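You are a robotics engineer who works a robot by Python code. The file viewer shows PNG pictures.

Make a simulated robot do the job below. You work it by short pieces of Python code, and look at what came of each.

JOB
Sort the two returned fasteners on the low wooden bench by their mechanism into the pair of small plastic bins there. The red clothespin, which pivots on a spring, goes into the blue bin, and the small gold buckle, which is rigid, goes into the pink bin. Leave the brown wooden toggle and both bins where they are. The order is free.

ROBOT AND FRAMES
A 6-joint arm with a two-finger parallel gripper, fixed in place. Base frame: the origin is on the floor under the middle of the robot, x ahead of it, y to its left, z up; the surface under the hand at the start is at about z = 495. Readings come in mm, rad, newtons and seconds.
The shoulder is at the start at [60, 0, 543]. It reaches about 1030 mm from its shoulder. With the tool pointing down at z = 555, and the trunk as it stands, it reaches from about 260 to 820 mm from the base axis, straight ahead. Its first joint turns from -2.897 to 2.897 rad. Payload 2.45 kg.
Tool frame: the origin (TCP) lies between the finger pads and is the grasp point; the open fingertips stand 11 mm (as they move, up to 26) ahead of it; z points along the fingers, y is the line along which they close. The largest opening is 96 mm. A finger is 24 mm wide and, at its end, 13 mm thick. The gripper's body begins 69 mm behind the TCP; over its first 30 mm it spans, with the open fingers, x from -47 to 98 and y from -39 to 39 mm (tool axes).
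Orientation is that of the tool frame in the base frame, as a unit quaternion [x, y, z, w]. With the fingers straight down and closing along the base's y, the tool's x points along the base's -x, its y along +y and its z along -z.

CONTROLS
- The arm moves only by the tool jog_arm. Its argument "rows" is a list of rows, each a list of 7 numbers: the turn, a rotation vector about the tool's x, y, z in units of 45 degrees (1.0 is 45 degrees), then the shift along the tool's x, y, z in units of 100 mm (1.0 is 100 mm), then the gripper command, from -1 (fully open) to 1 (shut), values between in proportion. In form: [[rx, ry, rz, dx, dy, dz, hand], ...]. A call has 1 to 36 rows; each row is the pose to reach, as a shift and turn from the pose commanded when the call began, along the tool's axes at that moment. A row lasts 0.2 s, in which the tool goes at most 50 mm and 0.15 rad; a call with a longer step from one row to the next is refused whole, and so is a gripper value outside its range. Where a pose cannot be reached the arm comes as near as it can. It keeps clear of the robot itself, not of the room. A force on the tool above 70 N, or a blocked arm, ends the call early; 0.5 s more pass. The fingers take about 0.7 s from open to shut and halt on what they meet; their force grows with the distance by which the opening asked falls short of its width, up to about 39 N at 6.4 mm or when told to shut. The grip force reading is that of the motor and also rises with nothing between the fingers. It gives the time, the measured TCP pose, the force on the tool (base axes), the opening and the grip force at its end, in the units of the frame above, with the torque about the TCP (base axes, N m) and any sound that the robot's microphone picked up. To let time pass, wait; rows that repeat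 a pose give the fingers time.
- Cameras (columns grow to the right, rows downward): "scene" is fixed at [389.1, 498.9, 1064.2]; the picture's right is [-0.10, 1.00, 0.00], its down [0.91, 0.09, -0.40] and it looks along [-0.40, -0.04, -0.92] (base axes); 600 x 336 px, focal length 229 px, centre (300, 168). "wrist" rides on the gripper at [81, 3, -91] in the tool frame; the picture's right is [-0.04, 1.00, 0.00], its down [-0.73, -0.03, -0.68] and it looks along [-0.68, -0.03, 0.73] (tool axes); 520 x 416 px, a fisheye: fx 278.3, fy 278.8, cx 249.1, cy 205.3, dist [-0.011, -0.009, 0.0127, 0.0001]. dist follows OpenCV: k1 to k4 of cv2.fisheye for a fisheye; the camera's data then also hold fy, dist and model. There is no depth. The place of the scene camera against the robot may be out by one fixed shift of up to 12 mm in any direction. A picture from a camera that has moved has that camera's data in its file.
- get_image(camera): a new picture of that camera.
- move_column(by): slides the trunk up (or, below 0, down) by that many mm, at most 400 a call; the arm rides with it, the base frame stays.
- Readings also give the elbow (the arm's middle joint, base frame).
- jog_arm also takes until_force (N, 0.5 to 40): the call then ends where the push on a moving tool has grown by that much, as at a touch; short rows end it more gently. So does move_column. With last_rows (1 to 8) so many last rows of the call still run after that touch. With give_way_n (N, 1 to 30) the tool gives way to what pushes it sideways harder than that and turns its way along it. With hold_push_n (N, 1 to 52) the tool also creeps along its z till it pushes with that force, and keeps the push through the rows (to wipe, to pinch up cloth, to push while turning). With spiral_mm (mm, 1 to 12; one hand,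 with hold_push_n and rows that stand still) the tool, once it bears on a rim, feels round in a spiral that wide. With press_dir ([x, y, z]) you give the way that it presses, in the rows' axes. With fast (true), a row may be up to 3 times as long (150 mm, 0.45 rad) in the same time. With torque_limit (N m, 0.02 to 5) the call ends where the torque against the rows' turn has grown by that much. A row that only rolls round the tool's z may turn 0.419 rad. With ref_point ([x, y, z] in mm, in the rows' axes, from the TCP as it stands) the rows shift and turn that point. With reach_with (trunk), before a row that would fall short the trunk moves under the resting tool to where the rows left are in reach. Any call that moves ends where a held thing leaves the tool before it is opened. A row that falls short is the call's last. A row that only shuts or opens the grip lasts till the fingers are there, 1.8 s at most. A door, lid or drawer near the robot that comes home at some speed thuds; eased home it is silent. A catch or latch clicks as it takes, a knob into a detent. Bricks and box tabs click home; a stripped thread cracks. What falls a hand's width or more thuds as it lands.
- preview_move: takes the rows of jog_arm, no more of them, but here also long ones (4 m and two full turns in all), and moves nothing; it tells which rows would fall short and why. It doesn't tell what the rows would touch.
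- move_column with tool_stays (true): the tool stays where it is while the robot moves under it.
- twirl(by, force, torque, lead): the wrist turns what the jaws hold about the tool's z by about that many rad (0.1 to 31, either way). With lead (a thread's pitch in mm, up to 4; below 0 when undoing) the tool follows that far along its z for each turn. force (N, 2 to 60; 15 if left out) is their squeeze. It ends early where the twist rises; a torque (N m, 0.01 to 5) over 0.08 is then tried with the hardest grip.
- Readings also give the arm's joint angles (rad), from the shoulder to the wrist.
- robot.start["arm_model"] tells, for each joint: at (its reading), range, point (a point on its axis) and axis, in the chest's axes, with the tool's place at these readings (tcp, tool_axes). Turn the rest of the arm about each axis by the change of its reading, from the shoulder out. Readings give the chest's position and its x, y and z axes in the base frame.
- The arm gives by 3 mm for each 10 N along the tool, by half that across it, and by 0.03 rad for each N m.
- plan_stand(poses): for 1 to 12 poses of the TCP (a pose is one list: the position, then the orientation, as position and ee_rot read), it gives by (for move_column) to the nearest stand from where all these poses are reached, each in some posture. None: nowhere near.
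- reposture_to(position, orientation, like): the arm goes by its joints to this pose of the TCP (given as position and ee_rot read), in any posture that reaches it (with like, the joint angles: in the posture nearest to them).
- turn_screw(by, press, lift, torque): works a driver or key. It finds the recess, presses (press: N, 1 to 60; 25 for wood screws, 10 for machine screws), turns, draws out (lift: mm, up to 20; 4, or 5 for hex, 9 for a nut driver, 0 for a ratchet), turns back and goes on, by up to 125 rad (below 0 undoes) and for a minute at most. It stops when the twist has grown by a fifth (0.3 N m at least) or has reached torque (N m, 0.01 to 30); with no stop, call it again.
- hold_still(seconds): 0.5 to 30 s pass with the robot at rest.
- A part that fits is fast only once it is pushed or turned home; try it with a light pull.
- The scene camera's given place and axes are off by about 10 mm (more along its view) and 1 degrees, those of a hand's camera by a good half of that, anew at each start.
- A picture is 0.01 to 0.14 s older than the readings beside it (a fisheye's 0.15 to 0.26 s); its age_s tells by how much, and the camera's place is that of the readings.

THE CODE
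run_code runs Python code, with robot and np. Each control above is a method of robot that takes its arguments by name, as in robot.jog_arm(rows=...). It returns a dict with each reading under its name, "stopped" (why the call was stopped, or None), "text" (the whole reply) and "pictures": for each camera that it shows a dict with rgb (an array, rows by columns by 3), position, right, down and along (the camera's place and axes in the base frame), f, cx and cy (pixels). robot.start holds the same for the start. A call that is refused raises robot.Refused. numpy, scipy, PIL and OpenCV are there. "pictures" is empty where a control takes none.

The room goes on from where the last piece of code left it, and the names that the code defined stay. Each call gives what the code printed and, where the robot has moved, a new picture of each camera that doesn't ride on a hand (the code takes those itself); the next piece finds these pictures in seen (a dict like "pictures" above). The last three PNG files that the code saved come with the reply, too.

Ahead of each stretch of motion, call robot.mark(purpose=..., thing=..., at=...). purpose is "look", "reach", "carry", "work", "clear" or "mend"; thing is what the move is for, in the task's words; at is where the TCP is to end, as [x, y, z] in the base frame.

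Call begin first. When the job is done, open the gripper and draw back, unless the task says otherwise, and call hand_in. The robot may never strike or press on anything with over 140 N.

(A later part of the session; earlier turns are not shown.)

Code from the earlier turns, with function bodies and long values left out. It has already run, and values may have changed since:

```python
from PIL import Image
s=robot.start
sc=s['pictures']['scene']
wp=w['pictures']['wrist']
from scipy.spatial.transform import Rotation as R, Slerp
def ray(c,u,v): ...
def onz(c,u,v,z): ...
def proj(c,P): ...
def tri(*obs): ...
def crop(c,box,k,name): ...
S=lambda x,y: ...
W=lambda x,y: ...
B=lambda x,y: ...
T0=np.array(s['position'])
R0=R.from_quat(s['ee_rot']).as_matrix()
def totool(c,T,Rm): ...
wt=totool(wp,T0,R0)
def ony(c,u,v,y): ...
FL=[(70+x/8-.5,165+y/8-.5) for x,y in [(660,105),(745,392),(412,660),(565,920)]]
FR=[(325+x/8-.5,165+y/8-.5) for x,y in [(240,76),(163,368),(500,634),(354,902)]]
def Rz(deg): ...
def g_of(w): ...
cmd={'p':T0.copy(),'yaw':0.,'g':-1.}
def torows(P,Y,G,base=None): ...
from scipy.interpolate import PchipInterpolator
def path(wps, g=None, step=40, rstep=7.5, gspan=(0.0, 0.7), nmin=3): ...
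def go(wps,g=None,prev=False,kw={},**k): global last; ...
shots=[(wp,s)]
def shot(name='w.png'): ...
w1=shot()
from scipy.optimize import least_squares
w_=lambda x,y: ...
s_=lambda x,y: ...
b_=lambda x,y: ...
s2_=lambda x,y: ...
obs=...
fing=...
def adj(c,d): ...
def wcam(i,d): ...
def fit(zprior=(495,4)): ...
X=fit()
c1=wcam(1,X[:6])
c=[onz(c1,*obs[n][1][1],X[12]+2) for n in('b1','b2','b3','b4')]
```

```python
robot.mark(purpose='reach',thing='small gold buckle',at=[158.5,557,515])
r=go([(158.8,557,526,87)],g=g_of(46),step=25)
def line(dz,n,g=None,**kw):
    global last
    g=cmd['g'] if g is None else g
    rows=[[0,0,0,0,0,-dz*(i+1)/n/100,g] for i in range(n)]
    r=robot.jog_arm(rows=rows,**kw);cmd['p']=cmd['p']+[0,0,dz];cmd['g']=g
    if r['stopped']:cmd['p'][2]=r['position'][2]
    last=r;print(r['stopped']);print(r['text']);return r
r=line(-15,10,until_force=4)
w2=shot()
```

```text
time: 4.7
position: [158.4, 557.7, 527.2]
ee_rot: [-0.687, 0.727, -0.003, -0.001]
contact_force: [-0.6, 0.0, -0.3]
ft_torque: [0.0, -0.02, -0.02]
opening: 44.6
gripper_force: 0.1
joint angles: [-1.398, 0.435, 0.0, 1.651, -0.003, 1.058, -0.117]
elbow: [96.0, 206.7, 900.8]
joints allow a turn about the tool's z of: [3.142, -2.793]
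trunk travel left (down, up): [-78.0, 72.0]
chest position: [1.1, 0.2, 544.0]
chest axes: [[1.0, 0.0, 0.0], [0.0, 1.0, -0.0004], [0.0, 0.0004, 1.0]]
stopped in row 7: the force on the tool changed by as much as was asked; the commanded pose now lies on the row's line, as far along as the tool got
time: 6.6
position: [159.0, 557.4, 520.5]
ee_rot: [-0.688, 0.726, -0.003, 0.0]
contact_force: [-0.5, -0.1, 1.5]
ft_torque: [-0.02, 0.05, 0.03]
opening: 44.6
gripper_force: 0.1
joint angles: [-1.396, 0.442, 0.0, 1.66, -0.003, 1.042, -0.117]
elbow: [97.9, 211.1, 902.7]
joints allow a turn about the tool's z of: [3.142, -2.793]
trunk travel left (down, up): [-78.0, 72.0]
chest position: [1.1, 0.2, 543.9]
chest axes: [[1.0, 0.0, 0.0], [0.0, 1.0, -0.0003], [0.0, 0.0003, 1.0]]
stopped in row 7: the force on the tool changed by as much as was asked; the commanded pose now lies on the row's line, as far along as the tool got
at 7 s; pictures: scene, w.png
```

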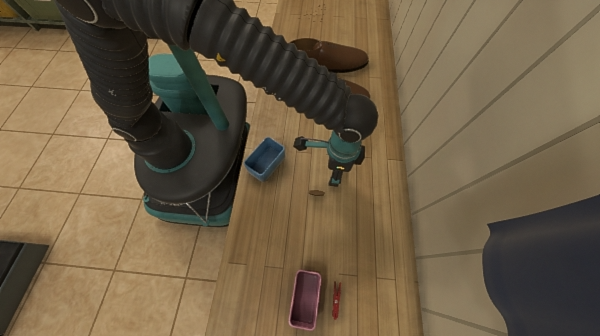

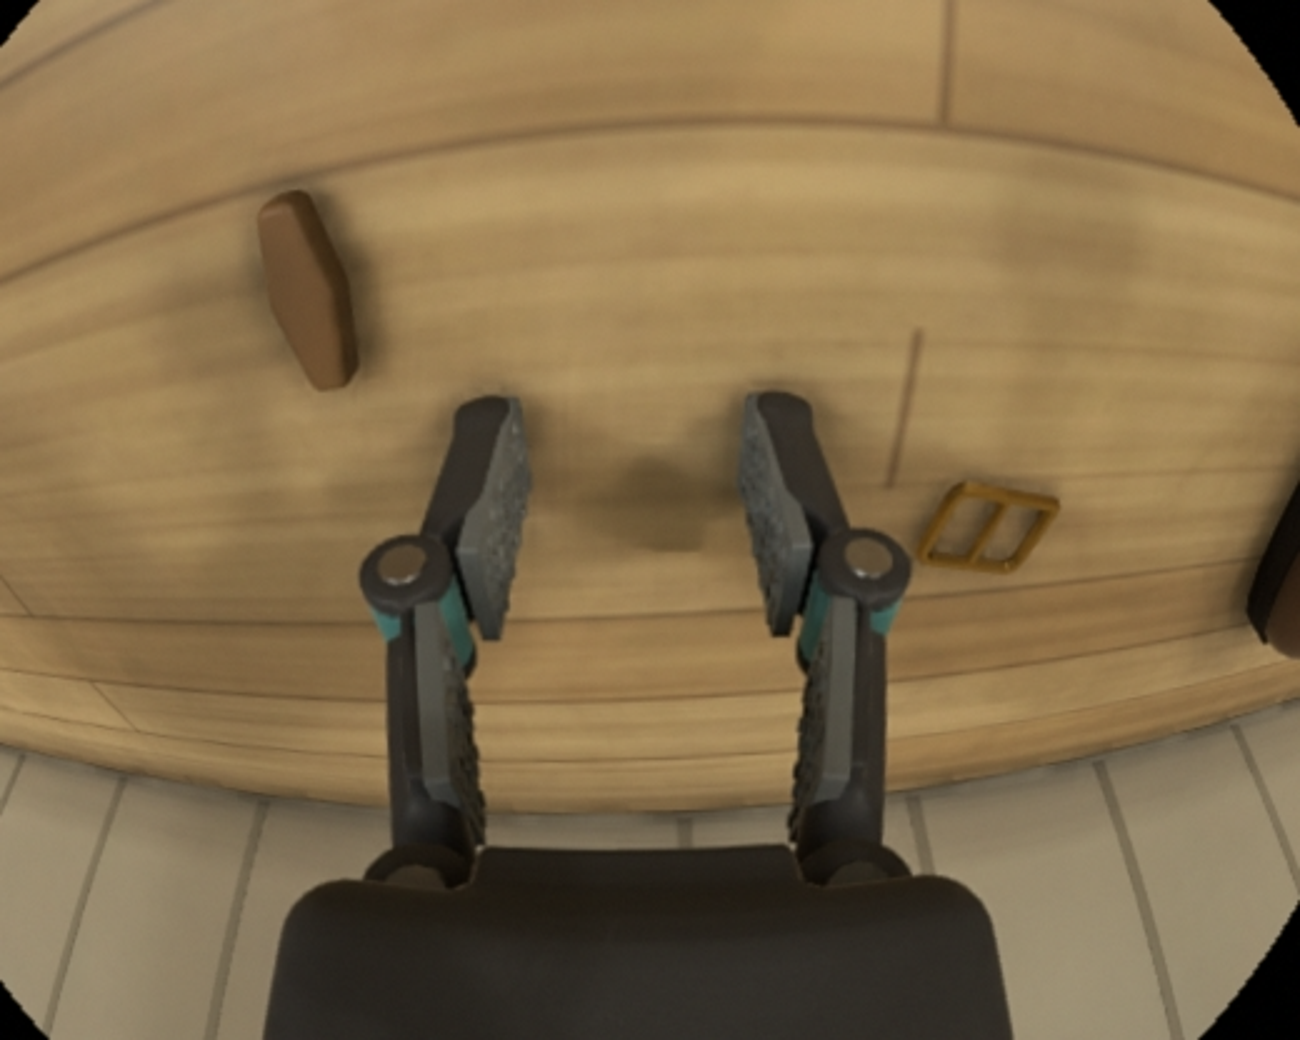

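```python
obs['tog'][1][2]=w_(300,293)
obs['seamD'][1][2]=w_(944,124)
obs['seamE'][1][2]=w_(919,329)
obs['seamF'][1][2]=w_(891,486)
obs['seamA'][1][2]=w_(31,616)
obs['seamB'][1][2]=w_(93,682)
obs['seamC'][1][2]=w_(137,731)
X=fit((495,.7))
w2b=robot.get_image(camera='wrist')['pictures']['wrist']
sc2=robot.get_image(camera='scene')['pictures']['scene']
c2=wcam(2,X[:6])
c=[onz(c2,*w_(*p),X[12]+2) for p in[(963,486),(1057,503),(1012,569),(922,559)]];print(np.round(c,1),np.mean(c,0))
for i in range(4):
    d=c[(i+1)%4]-c[i];print(np.linalg.norm(d),np.degrees(np.arctan2(d[1],d[0])))
print('shoe',[onz(c2,*w_(*p),X[12]).round(0) for p in[(1298,485),(1248,600),(1262,640)]],[onz(wcam(1,X[:6]),*w_(*p),X[12]).round(0) for p in[(1260,257),(1210,380),(1183,490),(1200,530)]])
crop(w2b,(350,175,440,245),12,'w1.png')
crop(sc2,(240,20,420,210),6,'s2.png')
```

```text
rms 0.9454285763087169 wrist [ 3.631e+00 -1.103e+00 -1.906e+00  3.000e-03  7.000e-03 -6.000e-03] scene [ 6.488e+00 -7.104e+00 -3.370e+00 -8.000e-03 -4.000e-03 -1.400e-02] z [491.6  11.   42.6   8.4  20.6]
b1 [141.8 545.9 494.1]
b2 [143.  569.4 493.9]
b3 [174.6 567.8 493.8]
b4 [173.2 544.5 493.8]
tog [216.8 513.2 499.6]
seamA [400.8 614.6 491.6]
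seamB [400.6 659.5 491.5]
seamC [401.1 699.  491.6]
seamD [ 98.6 492.5 491.6]
seamE [ 99.2 534.9 491.5]
seamF [ 99.3 576.7 491.5]
seamG [398.6 446.8 491.6]
spring [454.1 567.9 500. ]
blueL [168.1 329.3 546.9]
blueB [195.1 373.  544.2]
pinkTL [401.5 482.3 546.3]
pinkTR [402.7 527.6 546.3]
pinkBL [496.6 475.7 540.1]
pinkBR [499.3 520.8 538.6]
[[ 81.3 575.6 493.6]
 [ 50.7 583.4 493.6]
 [ 57.  607.4 493.6]
 [ 87.  600.  493.6]] [ 69.0082966  591.59448798 493.56536378]
31.591175129581845 165.8441363832603
24.846693578148095 75.18780728903835
30.891913692023387 -13.81939056802963
25.029920650467695 -103.20543753702853
shoe [array([-61., 585., 492.]), array([-75., 645., 492.]), array([-112.,  678.,  492.])] [array([-71., 533., 492.]), array([-66., 587., 492.]), array([-79., 645., 492.]), array([-107.,  672.,  492.])]
at 7 s; pictures: w1.png, s2.png
```

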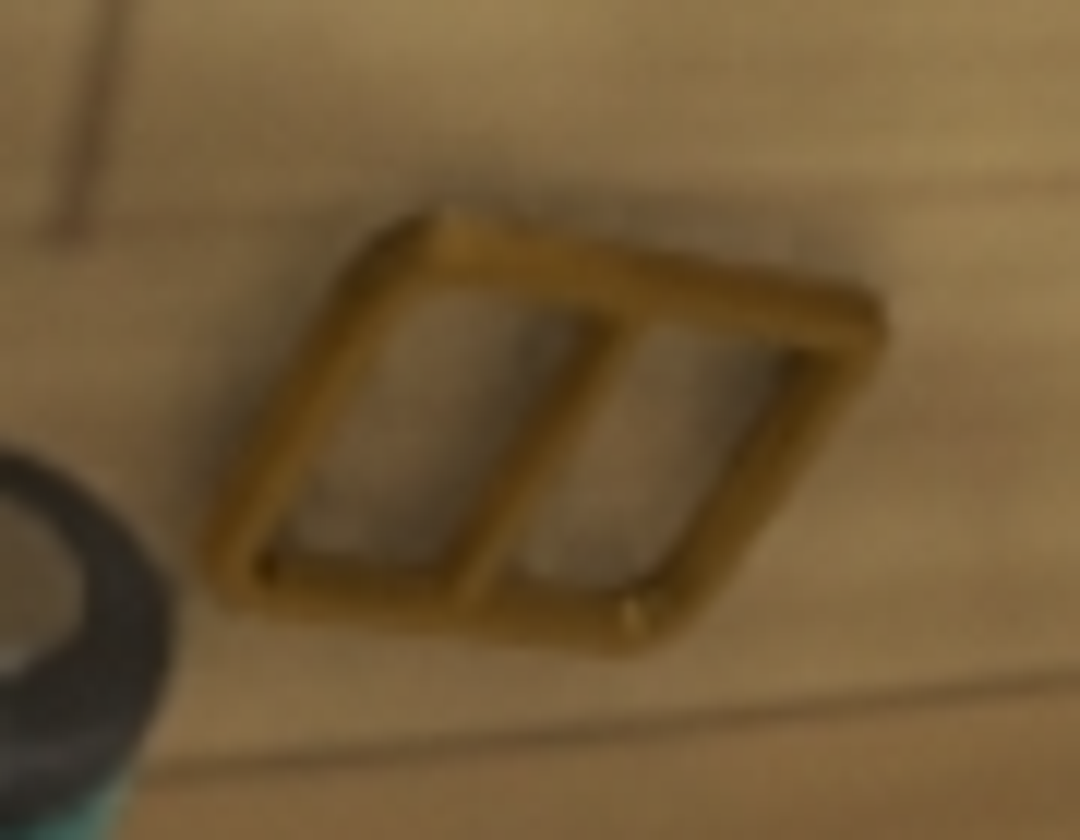

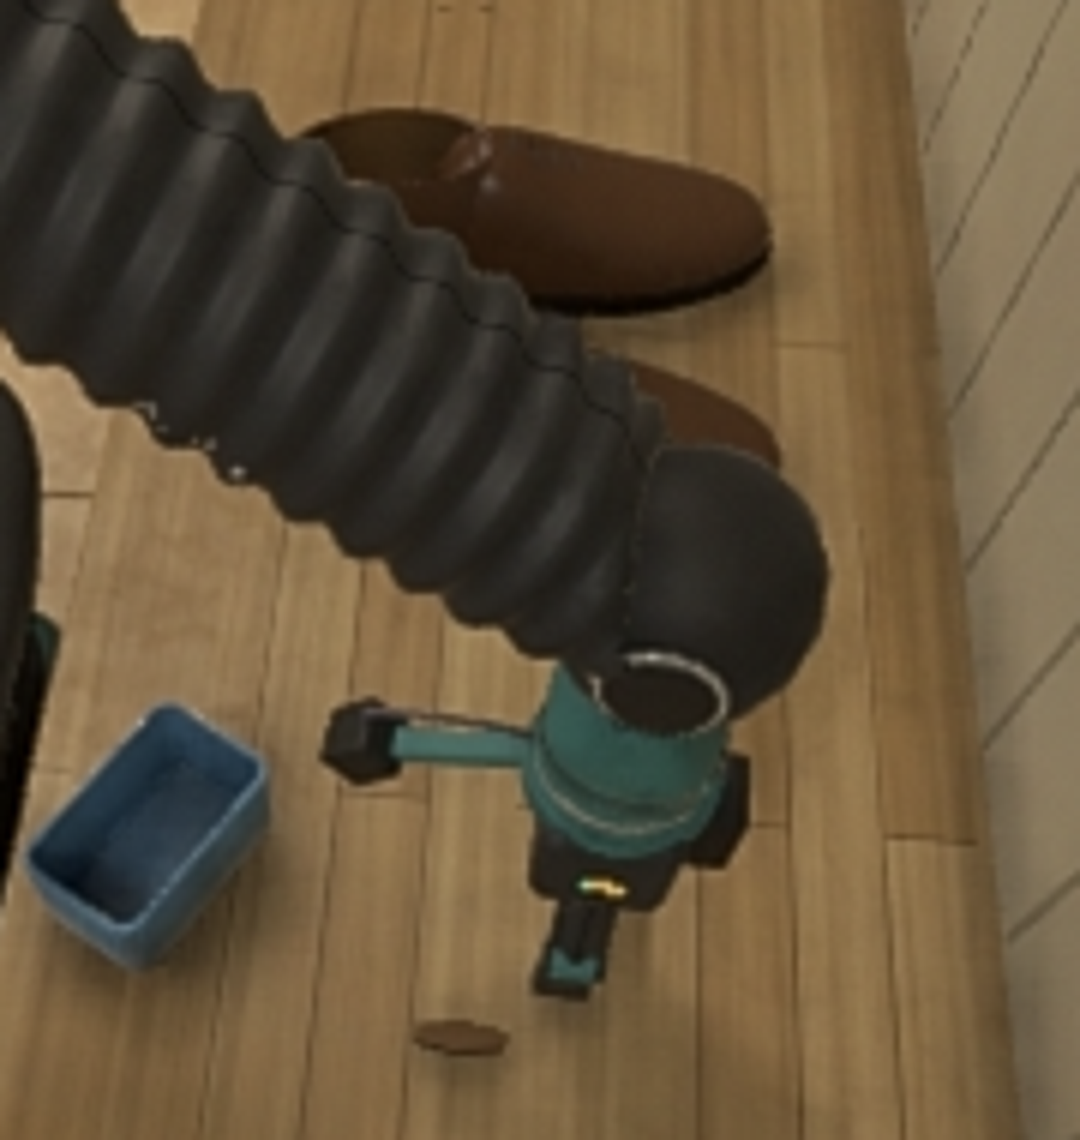

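```python
def onx(c,u,v,x):
    o,d=ray(c,u,v); return o+d*(x-o[0])/d[0]
fing3=fing+[(44.6,[w_(*p) for p in[(519,398),(533,484),(476,553),(500,638)]],[w_(*p) for p in[(747,395),(738,480),(791,548),(772,635)]])]
ct=adj(wt,X[:6])
for w,L,Rr in fing3:
    print(w,[ (round(onx(ct,*b,x)[1]-onx(ct,*a,x)[1],1), round((onx(ct,*b,x)[1]+onx(ct,*a,x)[1])/2,1), round((onx(ct,*b,x)[2]+onx(ct,*a,x)[2])/2,1)) for a,b,x in zip(L,Rr,(11,-11,11,-11))])
for n in('seamD','seamE','seamF','seamA'):
    print(n,tri((wcam(1,X[:6]),*obs[n][1][1]),(c2,*obs[n][1][2])))
crop(w2,(160,130,350,270),6,'w1.png')
```

```text
96.2 [(np.float64(95.1), np.float64(0.3), np.float64(8.1)), (np.float64(93.8), np.float64(0.0), np.float64(6.6)), (np.float64(97.3), np.float64(0.1), np.float64(-34.2)), (np.float64(96.6), np.float64(-0.1), np.float64(-34.1))]
54 [(np.float64(53.8), np.float64(0.0), np.float64(20.6)), (np.float64(53.0), np.float64(0.2), np.float64(20.5)), (np.float64(57.4), np.float64(0.2), np.float64(-22.4)), (np.float64(56.3), np.float64(0.1), np.float64(-20.8))]
44.6 [(np.float64(44.9), np.float64(0.3), np.float64(22.0)), (np.float64(44.4), np.float64(0.3), np.float64(22.1)), (np.float64(47.5), np.float64(0.1), np.float64(-20.5)), (np.float64(47.4), np.float64(0.0), np.float64(-19.8))]
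seamD (array([ 97.4, 493. , 488.6]), [0.1, 0.1])
seamE (array([ 97.6, 536.6, 487.8]), [0.2, 0.2])
seamF (array([ 97.5, 580.1, 486.9]), [0.1, 0.1])
seamA (array([401.4, 615. , 491.5]), [0.6, 0.6])
at 7 s; pictures: w1.png
```

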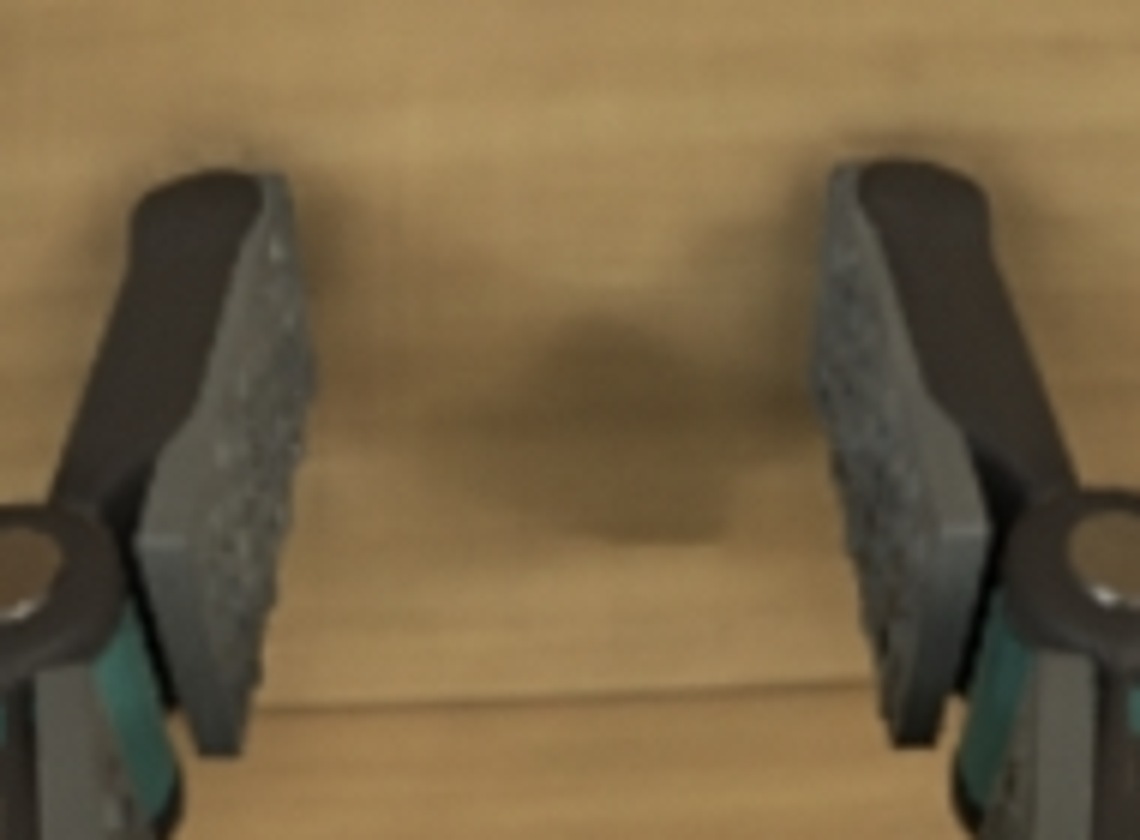

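```python
robot.mark(purpose='mend',thing='small gold buckle',at=[70,590,521])
r=go([(152,559.5,543,86),(112,574,556,81),(70,590,548,76)],g=g_of(54),step=35)
w3=shot()
```

```text
time: 8.1
position: [68.8, 589.4, 547.9]
ee_rot: [-0.615, 0.788, 0.002, 0.003]
contact_force: [0.2, -0.1, -0.1]
ft_torque: [0.0, -0.01, 0.0]
opening: 53.1
gripper_force: 0.0
joint angles: [-1.557, 0.469, 0.0, 1.539, -0.003, 1.129, 0.232]
elbow: [63.5, 226.5, 896.0]
joints allow a turn about the tool's z of: [2.793, -3.142]
trunk travel left (down, up): [-78.0, 72.0]
chest position: [1.1, 0.2, 544.0]
chest axes: [[1.0, 0.0, 0.0], [0.0, 1.0, -0.0004], [0.0, 0.0004, 1.0]]
at 8 s; pictures: scene, w.png
```

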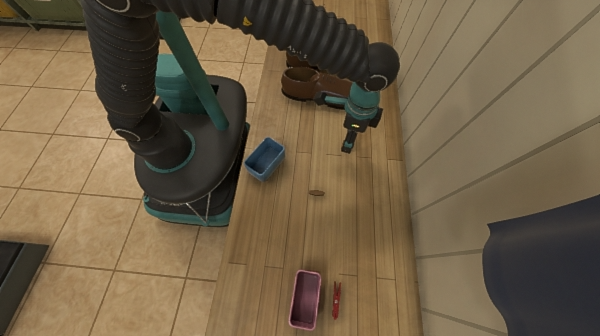

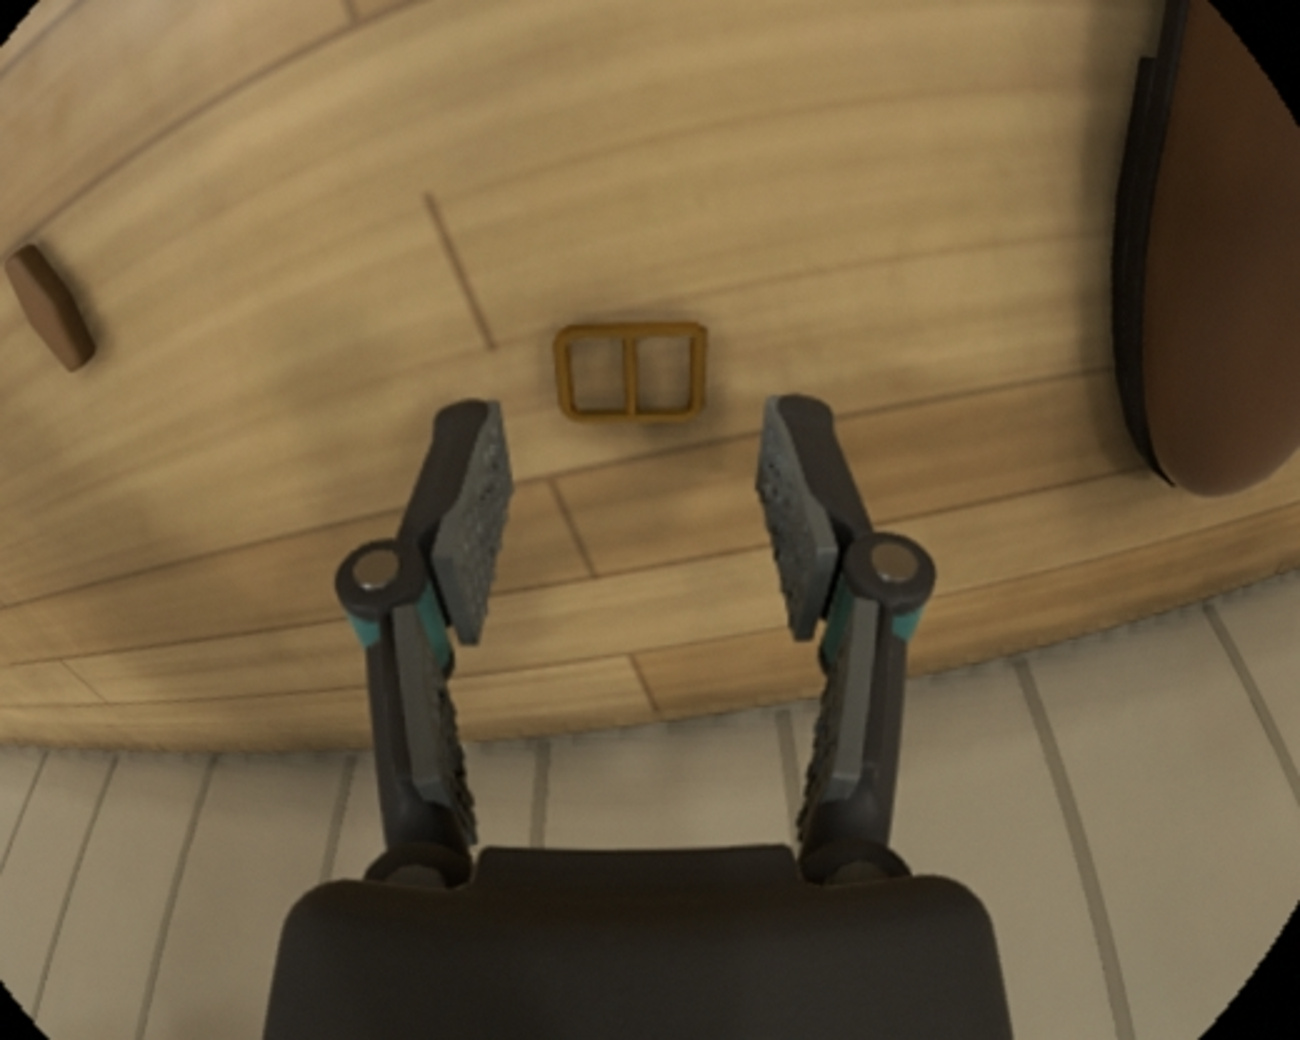

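```python
obs['tog'][1][3]=w_(42,313)
obs['seamD'][1][3]=w_(355,23)
obs['seamE'][1][3]=w_(428,194)
obs['seamF'][1][3]=w_(493,348)
obs['seamC'][1][3]=w_(107,703)
for n,a,b in zip(('n1','n2','n3','n4'),[(965,489),(1054,505),(1011,567),(925,558)],[(562,333),(700,329),(697,414),(568,415)]):
    obs[n]=(2,{2:w_(*a),3:w_(*b)})
X=fit((495,5))
c3=wcam(3,X[:6])
c=[onz(c3,*obs[n][1][3],X[12]+2) for n in('n1','n2','n3','n4')];print(np.mean(c,0))
for i in range(4):
    d=c[(i+1)%4]-c[i];print(np.linalg.norm(d),np.degrees(np.arctan2(d[1],d[0])))
for n in('seamD','seamE','seamF','n1','n3'):
    print(n,tri((wcam(2,X[:6]),*obs[n][1][2]),(c3,*obs[n][1][3])))
```

```text
rms 0.8844041918336725 wrist [ 3.900e+00 -2.085e+00  1.035e+00  3.000e-03  5.000e-03 -1.800e-02] scene [ 4.657e+00 -4.663e+00 -6.611e+00 -9.000e-03 -7.000e-03 -3.000e-03] z [490.   11.   42.2  10.9  23.4]
b1 [142.  545.1 492.7]
b2 [143.  568.5 492.5]
b3 [174.3 567.2 492.4]
b4 [173.2 544.1 492.4]
tog [216.8 513.2 497.8]
seamA [398.8 616.4 490. ]
seamB [398.2 661.3 490. ]
seamC [398.5 699.9 490. ]
seamD [100.1 491.5 490.1]
seamE [ 99.8 533.5 490. ]
seamF [ 99.7 574.5 490. ]
seamG [399. 449. 490.]
spring [452.9 570.3 498.6]
blueL [170.3 329.4 545.5]
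blueB [196.8 373.2 542.7]
pinkTL [401.1 484.5 545.3]
pinkTR [401.8 529.6 545.3]
pinkBL [495.9 478.9 539.3]
pinkBR [498.1 523.9 537.8]
n1 [ 81.7 573.8 493. ]
n2 [ 51.2 582.3 491. ]
n3 [ 56.8 605.7 490.7]
n4 [ 87.4 595.8 493.5]
[ 69.41342754 589.38067258 492.01412613]
31.86379596107669 166.78478483723958
23.952386231198833 76.40207031201881
32.24248300666009 -14.56891991639923
23.196190702053116 -104.52366606127399
seamD (array([100.3, 491.3, 490.6]), [0.1, 0.1])
seamE (array([100. , 533.5, 489.5]), [0.1, 0.1])
seamF (array([ 99.8, 574.4, 489.8]), [0.0, 0.0])
n1 (array([ 81.8, 573.7, 493.1]), [0.1, 0.1])
n3 (array([ 56.7, 605.9, 490.4]), [0.1, 0.1])
at 8 s; pictures: none, as the robot has not moved
```

```python
robot.mark(purpose='reach',thing='small gold buckle',at=[69.5,588,521])
zs=[543,538,533,529,526,524,522.5,521,519.5,518,516.5,515]
a=np.clip(np.arange(1,13)/4,0,1)
P=[[70+(69.8-70)*t,590+(588-590)*t,z] for t,z in zip(a,zs)]
r=robot.jog_arm(rows=torows(P,[76]*12,[g_of(46)]*12),until_force=5);last=r
print(r['text']);cmd.update(p=np.array([69.8,588,r['position'][2]]),g=g_of(46))
w4=shot()
```

```text
time: 10.8
position: [70.0, 587.7, 519.9]
ee_rot: [-0.615, 0.788, 0.001, 0.002]
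contact_force: [0.8, -0.4, 0.5]
ft_torque: [-0.04, 0.03, 0.0]
opening: 46.1
gripper_force: 0.0
joint angles: [-1.555, 0.49, 0.0, 1.583, -0.002, 1.066, 0.229]
elbow: [63.7, 230.4, 894.6]
joints allow a turn about the tool's z of: [2.793, -3.142]
trunk travel left (down, up): [-78.0, 72.0]
chest position: [1.1, 0.2, 543.9]
chest axes: [[1.0, 0.0, 0.0], [0.0, 1.0, -0.0003], [0.0, 0.0003, 1.0]]
stopped in row 11: the force on the tool changed by as much as was asked; the commanded pose now lies on the row's line, as far along as the tool got
at 11 s; pictures: scene, w.png
```

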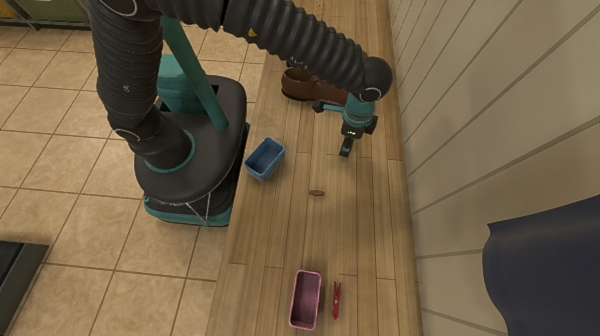

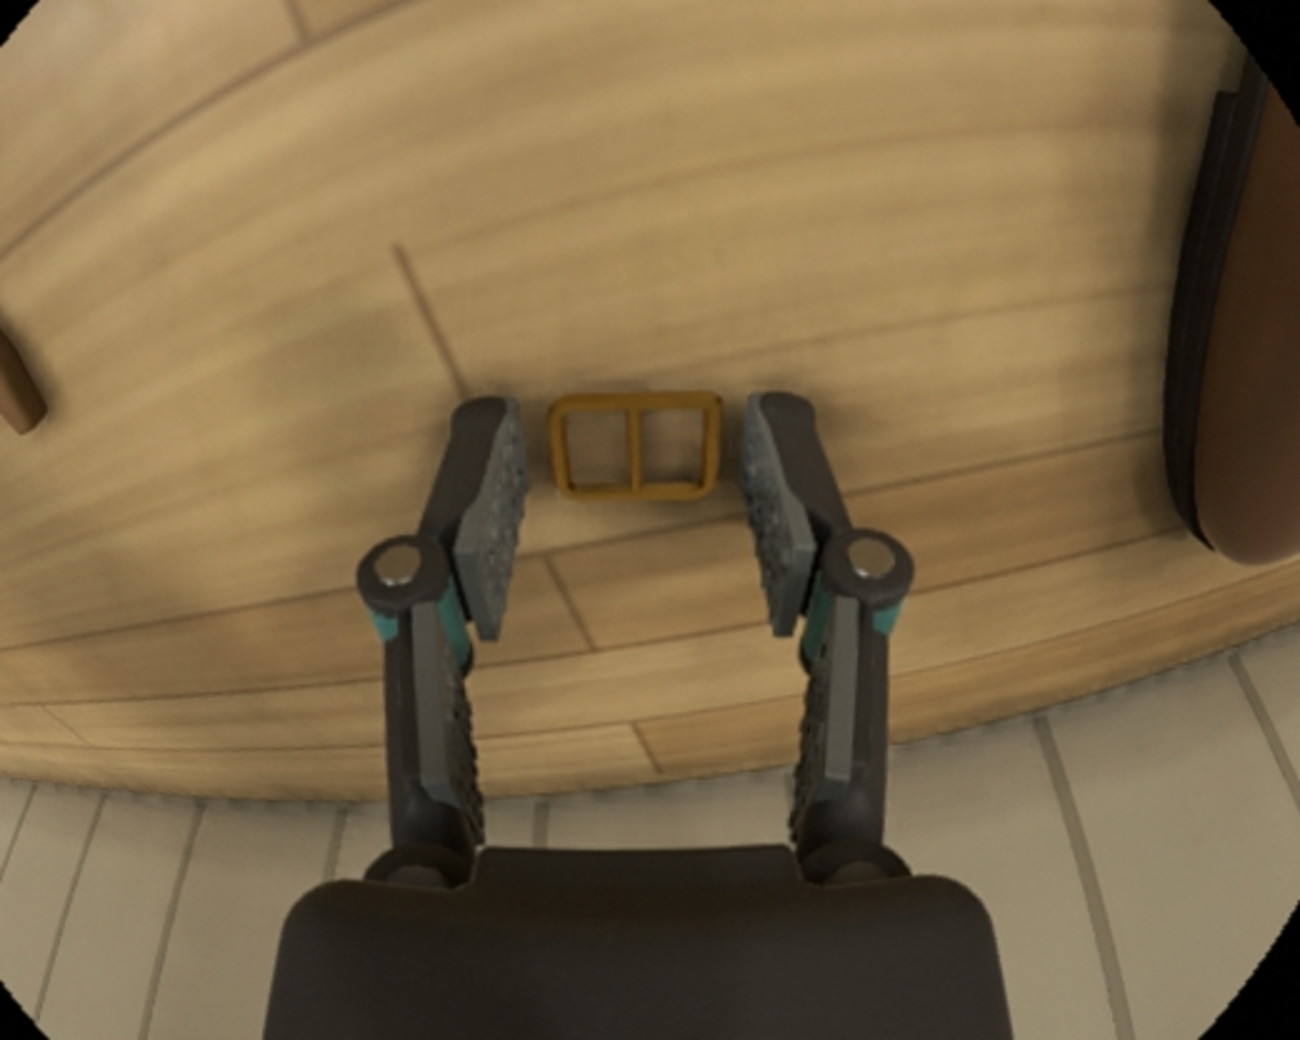

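```python
r=robot.jog_arm(rows=[[0,0,0,0,0,0,g_of(29.5)]]);last=r;cmd['g']=g_of(29.5)
print(r['text'])
w5=shot()
```

```text
time: 11.9
position: [68.0, 588.6, 521.3]
ee_rot: [-0.615, 0.788, 0.002, 0.002]
contact_force: [0.5, 1.5, 2.4]
mean force: [0.11, 0.07, 2.37]
ft_torque: [0.0, -0.03, 0.05]
opening: 36.1
gripper_force: 38.6
joint angles: [-1.555, 0.489, 0.0, 1.581, -0.002, 1.068, 0.229]
elbow: [62.6, 230.4, 890.7]
joints allow a turn about the tool's z of: [2.793, -3.142]
trunk travel left (down, up): [-78.0, 72.0]
chest position: [1.1, 0.2, 544.0]
chest axes: [[1.0, 0.0, 0.0], [0.0, 1.0, -0.0003], [0.0, 0.0003, 1.0]]
at 12 s; pictures: scene, w.png
```

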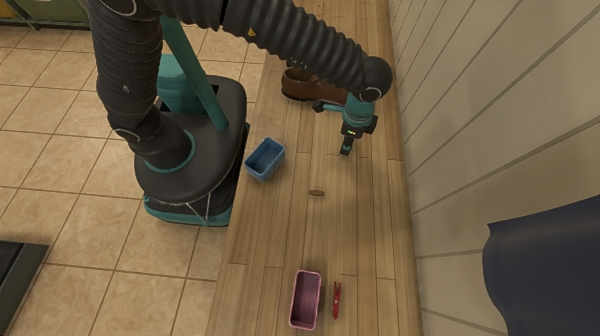

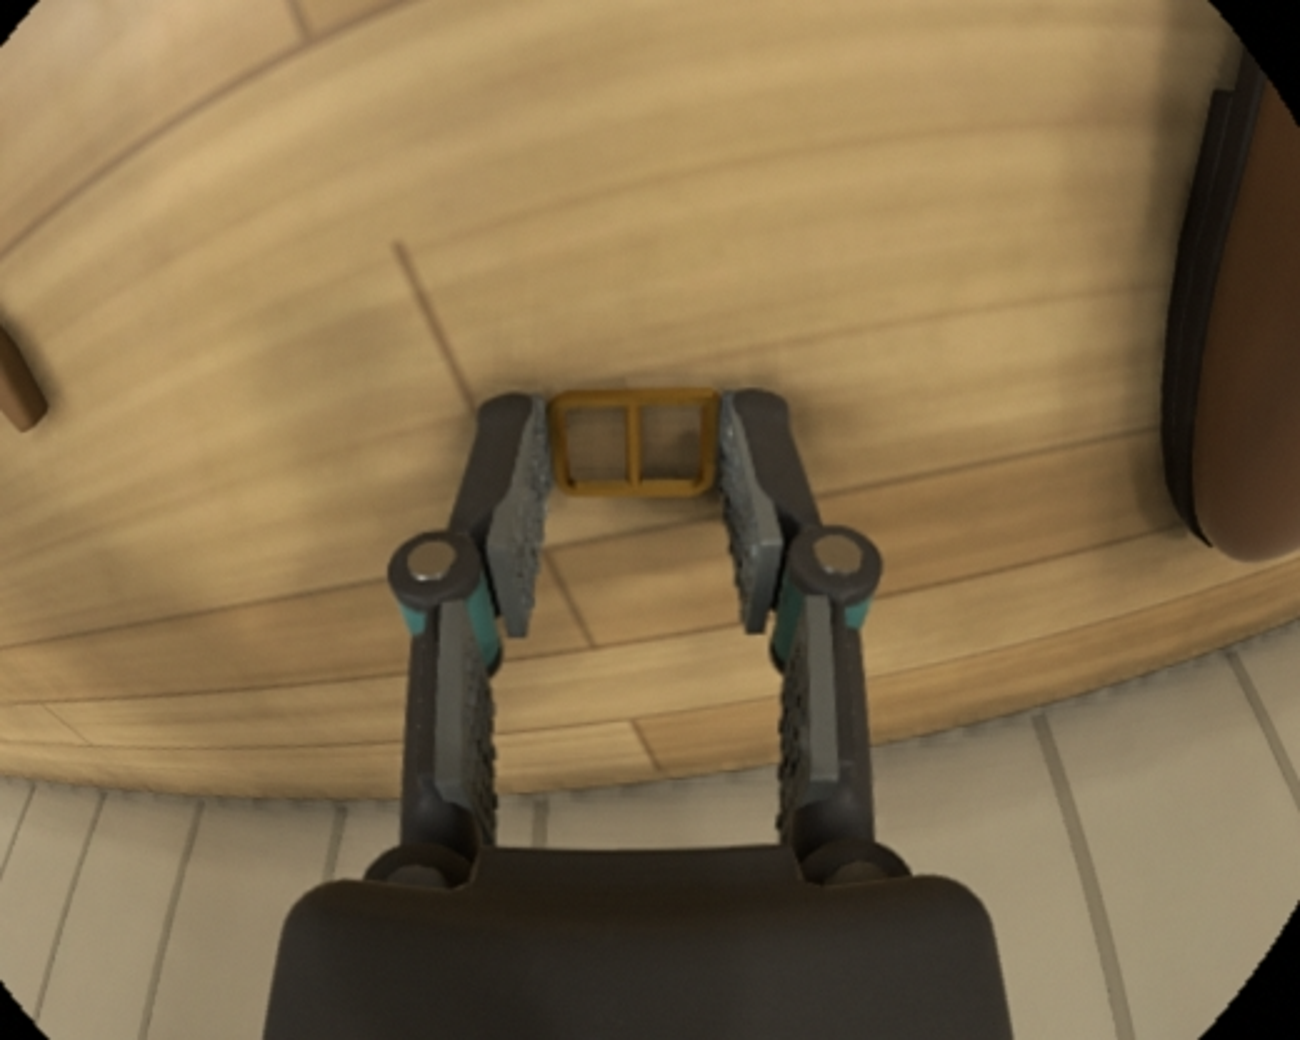

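```python
robot.mark(purpose='carry',thing='small gold buckle',at=[448,503,526])
r=go([(74,587,560,76),(150,570,605,78),(380,518,615,85),(448,503,595,87)])
w6=shot()
```

```text
time: 14.9
position: [447.9, 502.3, 594.9]
ee_rot: [-0.688, 0.726, -0.002, 0.0]
contact_force: [1.0, 0.1, 0.2]
ft_torque: [0.0, 0.01, 0.0]
opening: 36.1
gripper_force: 37.7
joint angles: [-0.915, 0.553, 0.0, 1.274, -0.003, 1.316, -0.6]
elbow: [214.4, 199.5, 877.7]
joints allow a turn about the tool's z of: [3.491, -2.269]
trunk travel left (down, up): [-78.0, 72.0]
chest position: [1.1, 0.2, 544.0]
chest axes: [[1.0, 0.0, -0.0001], [0.0, 1.0, -0.0004], [0.0001, 0.0004, 1.0]]
at 15 s; pictures: scene, w.png
```

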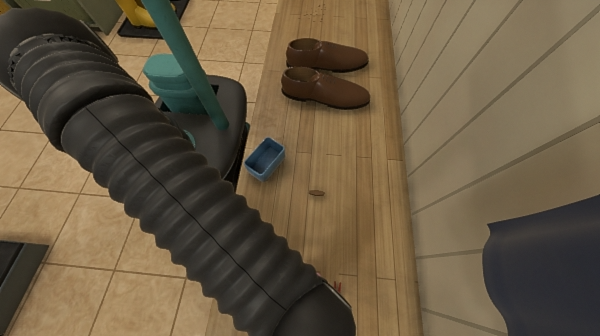

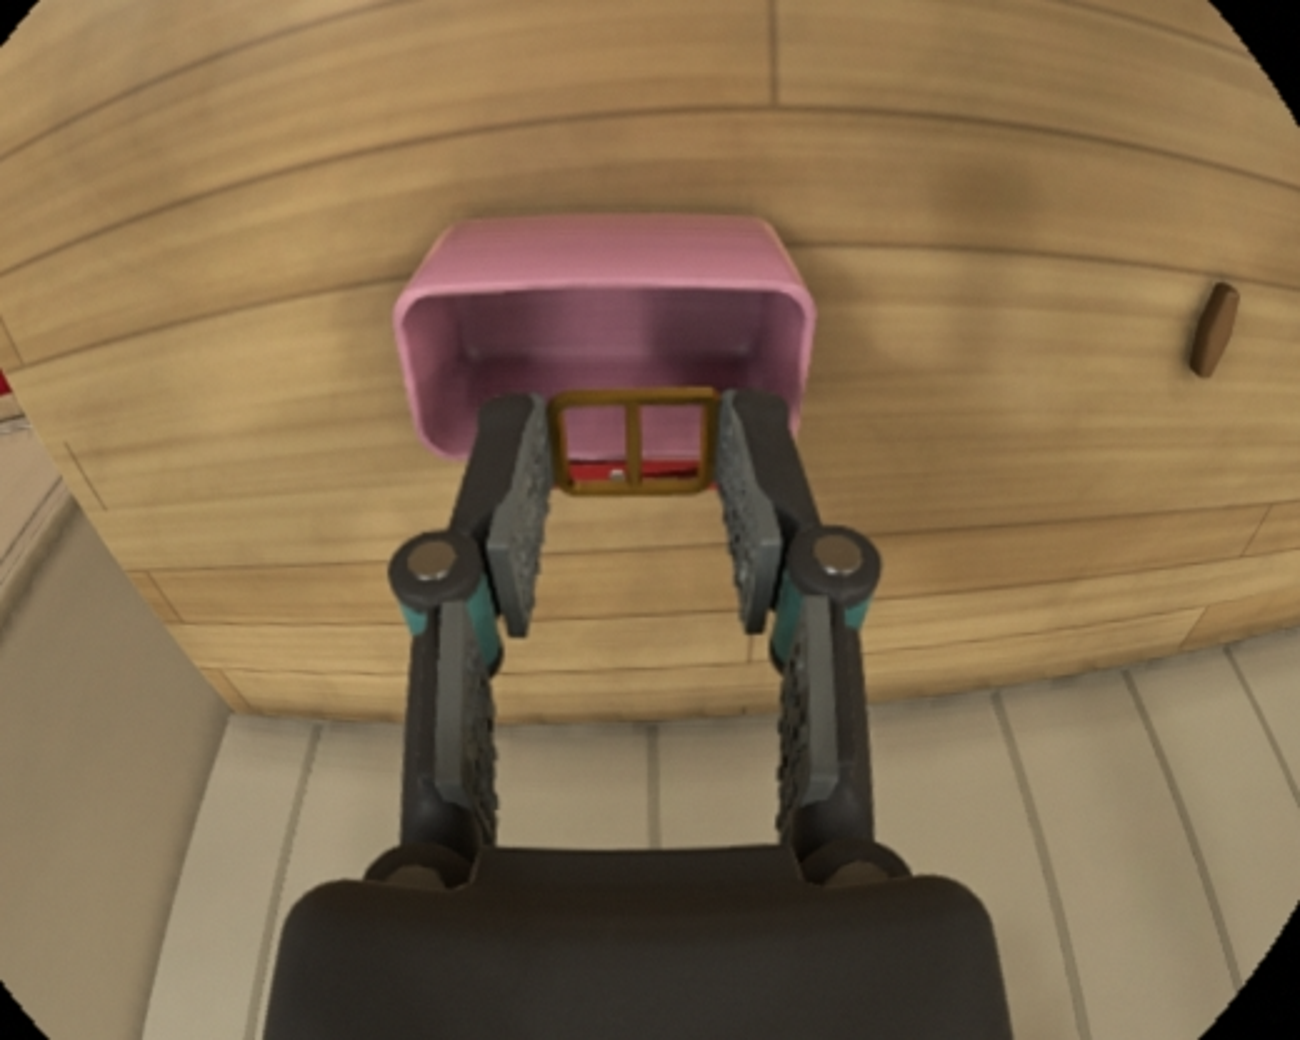

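```python
obs['seamG'][1][6]=w_(775,106)
obs['tog'][1][6]=w_(1219,331)
obs['seamC'][1][6]=w_(750,661)
obs['spring'][1][6]=w_(617,476)
obs['seamD'][1][4]=w_(305,42);obs['seamE'][1][4]=w_(396,244)
for n,a in zip(('n1','n2','n3','n4'),[(556,403),(715,399),(709,490),(563,491)]):obs[n][1][4]=w_(*a)
obs['pinkTL'][1][6]=w_(803,295);obs['pinkBL'][1][6]=w_(404,300);obs['pinkBR'][1][6]=w_(433,449)
def fit2():
    names=list(obs);x0=[*[0]*12,495,11.5,44,11,23.5,24.8,1,3,0]
    for n in names:
        h,o=obs[n];k=list(o)[0];x0+=list(onz(sc if k=='s' else shots[k][0],*o[k],495+(45 if h is None else h)))
    m=len(x0);x0+=[0]*(6*len(shots))
    def res(x):
        e=[*(x[:3]/5),*(x[3:6]/.01),*(x[6:9]/12),*(x[9:12]/.017),(x[12]+x[17]-520.2)/.3,(x[13]-11.5)/1,(x[15]-11)/.7,(x[17]-24.8)/.7,x[18]/3,(x[19]-2)/4,x[20]]
        D=x[m:].reshape(-1,6);e+=list((D/[.7,.7,.7,.003,.003,.003]).ravel())
        cams={i:adj(wcam(i,x[:6]),D[i]) for i in range(len(shots))};cams['s']=adj(sc,x[6:12]);ct=adj(wt,x[:6])
        for j,(w,L,Rr) in enumerate(fing3):
            for sg,pp in((-1,L),(1,Rr)):
                for (a,b),p in zip([(1,0),(-1,0),(1,1),(-1,1)],pp):
                    e+=list((proj(ct,[a*x[13],sg*(w+x[18+b])/2,x[15+j]-b*x[14]])-p)/1.2)
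        for i,n in enumerate(names):
            P=x[21+3*i:24+3*i];h,o=obs[n]
            if h is not None:e.append((P[2]-x[12]-h)/(.2 if h==0 else 1.5))
            for k,p in o.items():e+=list((proj(cams[k],P)-p)/.6)
        res.cams=cams
        return np.array(e)
    f=least_squares(res,np.array(x0,float),x_scale='jac',max_nfev=12);x=f.x;res(x)
    print('rms',np.sqrt(np.mean(f.fun**2)),'wrist',x[:6].round(3),'scene',x[6:12].round(3),'z',x[12:21].round(1))
    for i,n in enumerate(names):print(n,x[21+3*i:24+3*i].round(1))
    return x,res.cams
X,C=fit2()
ct=adj(wt,X[:6])
print('knuckle',[onx(ct,*w_(*p),13).round(1) for p in[(389,570),(432,560),(838,554),(880,563)]])
print('tip outer',[onx(ct,*w_(*p),9).round(1) for p in[(477,412),(788,405)]])
print('buckle',[onz(ct,*w_(*p),24).round(1) for p in[(633,390),(633,496)]])
for z in(543,547):
  print(z,[onz(C[6],*w_(*p),z).round(1) for p in[(450,288),(760,285),(408,370),(806,365),(455,458),(680,455)]])
```

```text
rms 0.5103847186101557 wrist [ 8.839e+00 -1.533e+00 -2.701e+00  4.000e-03 -6.000e-03 -1.100e-02] scene [ 1.3146e+01 -9.8940e+00 -1.2400e+00 -6.0000e-03  4.0000e-03 -5.0000e-03] z [494.6  11.6  43.6  10.5  23.7  25.4   2.2   5.6  -0. ]
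b1 [142.5 541.9 496.5]
b2 [143.6 565.5 496.2]
b3 [175.2 564.  496. ]
b4 [173.8 540.6 496.1]
tog [217.3 510.1 501.4]
seamA [401.6 612.7 494.6]
seamB [401.4 657.8 494.5]
seamC [402.  697.1 494.6]
seamD [ 99.7 488.7 494.6]
seamE [ 99.6 530.8 494.5]
seamF [ 99.7 572.3 494.6]
seamG [402.  445.5 494.6]
spring [455.9 566.7 503.3]
blueL [169.8 324.3 544.8]
blueB [196.9 368.8 542.6]
pinkTL [405.2 480.8 546.2]
pinkTR [405.  526.1 547.8]
pinkBL [497.7 474.7 544.2]
pinkBR [501.5 519.8 543. ]
n1 [ 81.6 571.4 497.8]
n2 [ 51.  580.1 496. ]
n3 [ 56.8 603.5 496. ]
n4 [ 87.4 593.4 498.6]
knuckle [array([ 13. , -38.3, -23.5]), array([ 13. , -31.5, -21.4]), array([ 13. ,  31.8, -21.5]), array([ 13. ,  38.2, -23.7])]
tip outer [array([  9. , -32.6,  24.7]), array([ 9. , 32.4, 25.1])]
buckle [array([13.7,  0.1, 24. ]), array([-14.7,  -0.5,  24. ])]
543 [array([486. , 473.8, 543. ]), array([414.9, 479.4, 543. ]), array([501.8, 494.4, 543. ]), array([402.7, 501.7, 543. ]), array([496.1, 523.5, 543. ]), array([435.2, 527.9, 543. ])]
547 [array([484.7, 472.1, 547. ]), array([415.6, 477.6, 547. ]), array([500.2, 492.2, 547. ]), array([403.8, 499.2, 547. ]), array([494.6, 520.5, 547. ]), array([435.3, 524.7, 547. ])]
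at 15 s; pictures: none, as the robot has not moved
```

```python
robot.mark(purpose='carry',thing='small gold buckle',at=[452.3,500.5,524])
r=go([(452.3,500.7,575,85.7),(452.3,500.7,533,85.7)],step=20)
r=line(-13,7,until_force=3.5)
w7=shot()
```

```text
time: 16.4
position: [450.6, 500.6, 533.6]
ee_rot: [-0.681, 0.732, -0.001, 0.0]
contact_force: [-0.2, 1.1, -0.5]
ft_torque: [0.0, 0.03, 0.01]
opening: 36.1
gripper_force: 37.9
joint angles: [-0.906, 0.592, 0.0, 1.375, -0.002, 1.176, -0.59]
elbow: [223.4, 209.3, 866.3]
joints allow a turn about the tool's z of: [3.491, -2.269]
trunk travel left (down, up): [-78.0, 72.0]
chest position: [1.1, 0.2, 544.0]
chest axes: [[1.0, 0.0, -0.0001], [0.0, 1.0, -0.0003], [0.0001, 0.0003, 1.0]]
stopped in row 7: the force on the tool changed by as much as was asked; the commanded pose now lies on the row's line, as far along as the tool got
time: 18.3
position: [451.7, 499.5, 524.7]
ee_rot: [-0.681, 0.732, -0.001, 0.0]
contact_force: [-0.1, 0.3, 1.4]
ft_torque: [0.01, 0.04, -0.01]
opening: 36.1
gripper_force: 38.2
joint angles: [-0.906, 0.599, 0.0, 1.386, 0.0, 1.157, -0.592]
elbow: [225.4, 211.9, 863.7]
joints allow a turn about the tool's z of: [3.491, -2.269]
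trunk travel left (down, up): [-78.0, 72.0]
chest position: [1.1, 0.2, 543.9]
chest axes: [[1.0, 0.0, 0.0], [0.0, 1.0, -0.0003], [0.0, 0.0003, 1.0]]
stopped in row 7: the force on the tool changed by as much as was asked; the commanded pose now lies on the row's line, as far along as the tool got
at 18 s; pictures: scene, w.png
```

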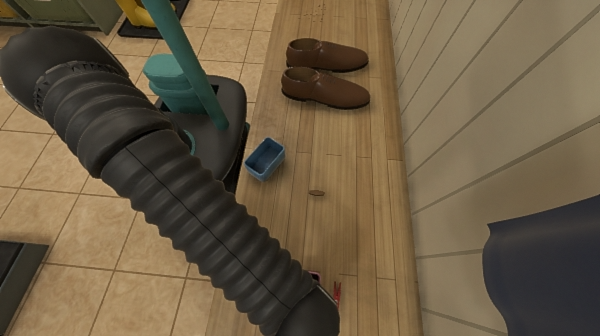

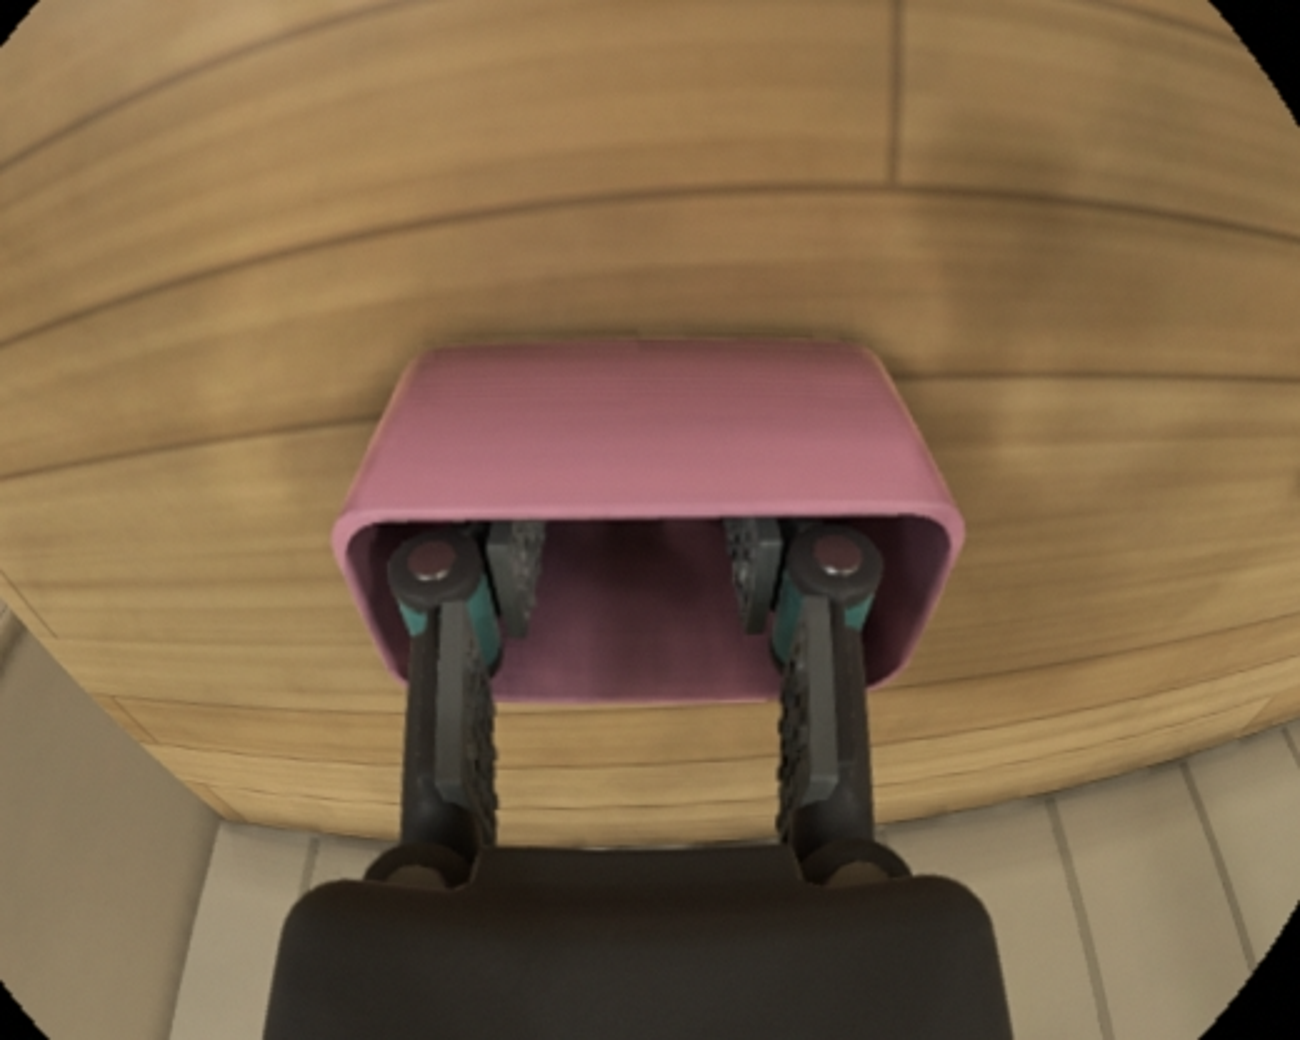

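```python
p_=lambda x,y:(230+x/12-.5,135+y/12-.5)
for n,p in dict(nose=(700,622),spring=(721,470),tL=(714,250),tR=(788,262),L=(683,468),R=(763,475)).items():print(n,onz(C[0],*p_(*p),503).round(1))
for n,p in dict(nose=(676,1046),spring=(681,959),tL=(675,857),tR=(703,860)).items():print(n,onz(C['s'],*s_(*p),503).round(1))
E={'farlong':[(120,347),(305,138)],'nearlong':[(280,483),(478,254)],'end1':[(355,132),(478,205)],'end2':[(110,403),(235,492)]}
for n,pp in E.items():
    a,b=[onz(C['s'],*s2_(*p),544) for p in pp];d=b-a;print(n,a.round(1),b.round(1),np.degrees(np.arctan2(d[1],d[0])))
print('cloth',tri((C['s'],487,224),(C[0],*w_(1102,680))),[onz(C['s'],*p,825).round(0) for p in[(482,260),(482,285),(490,305),(507,335)]],[onz(C[0],*w_(*p),825).round(0) for p in[(1000,750),(1000,790),(970,820)]])
```

```text
nose [487.3 564.9 503. ]
spring [455.3 566.4 503. ]
tL [412.6 562.7 503. ]
tR [414.9 574.5 503. ]
L [454.9 560.1 503. ]
R [456.4 573.4 503. ]
nose [487.6 565.6 503. ]
spring [456.  566.8 503. ]
tL [417.3 563.1 503. ]
tR [417.3 575.4 503. ]
farlong [159.7 327.8 544. ] [ 94.7 365.1 544. ] 150.1694621598174
nearlong [193.1 374.1 544. ] [125.2 414.8 544. ] 149.01228858053804
end1 [ 91.8 378.  544. ] [110.9 413.1 544. ] 61.44332038721442
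end2 [175.4 328.2 544. ] [196.4 363.4 544. ] 59.077224355434176
cloth (array([339.1, 683.3, 816.1]), [1.9, 1.9]) [array([378., 661., 825.]), array([400., 656., 825.]), array([415., 660., 825.]), array([437., 669., 825.])] [array([372., 646., 825.]), array([417., 668., 825.]), array([453., 667., 825.])]
at 18 s; pictures: none, as the robot has not moved
```

```python
robot.mark(purpose='clear',thing='small gold buckle',at=[452.3,500.7,580])
rows=[[0,0,0,0,0,0,g_of(44)]]+[[0,0,0,0,0,-d/100,g_of(44)] for d in(5,18,37,55.3)]
r=robot.jog_arm(rows=rows);last=r;print(r['text']);cmd['g']=g_of(44);cmd['p'][2]=580
if not r['stopped']:
    w8=shot('w0.png')
    cmd['p'][2]=r['position'][2]
    robot.mark(purpose='reach',thing='red clothespin',at=[461.5,566.5,523])
    r=go([(456,528,598,48),(461.5,566.5,585,-3)],g=g_of(25))
    w9=shot()
```

```text
time: 20.1
position: [451.1, 500.2, 580.5]
ee_rot: [-0.681, 0.732, -0.001, 0.001]
contact_force: [0.5, 1.0, 0.1]
ft_torque: [0.02, 0.01, 0.0]
opening: 44.4
gripper_force: 0.2
joint angles: [-0.908, 0.56, 0.0, 1.3, 0.0, 1.279, -0.59]
elbow: [216.2, 202.4, 875.8]
joints allow a turn about the tool's z of: [3.491, -2.269]
trunk travel left (down, up): [-78.0, 72.0]
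chest position: [1.1, 0.2, 543.9]
chest axes: [[1.0, 0.0, -0.0001], [0.0, 1.0, -0.0003], [0.0001, 0.0003, 1.0]]
time: 23.2
position: [460.9, 565.4, 584.7]
ee_rot: [0.025, 1.0, 0.001, -0.002]
contact_force: [0.2, -1.0, -1.0]
ft_torque: [-0.02, 0.04, -0.01]
opening: 25.1
gripper_force: 0.1
joint angles: [-0.953, 0.733, 0.0, 0.99, 0.003, 1.421, 1.004]
elbow: [238.1, 248.3, 825.1]
joints allow a turn about the tool's z of: [1.92, -4.014]
trunk travel left (down, up): [-78.0, 72.0]
chest position: [1.1, 0.2, 544.0]
chest axes: [[1.0, 0.0, -0.0001], [0.0, 1.0, -0.0003], [0.0001, 0.0003, 1.0]]
at 23 s; pictures: scene, w0.png, w.png
```

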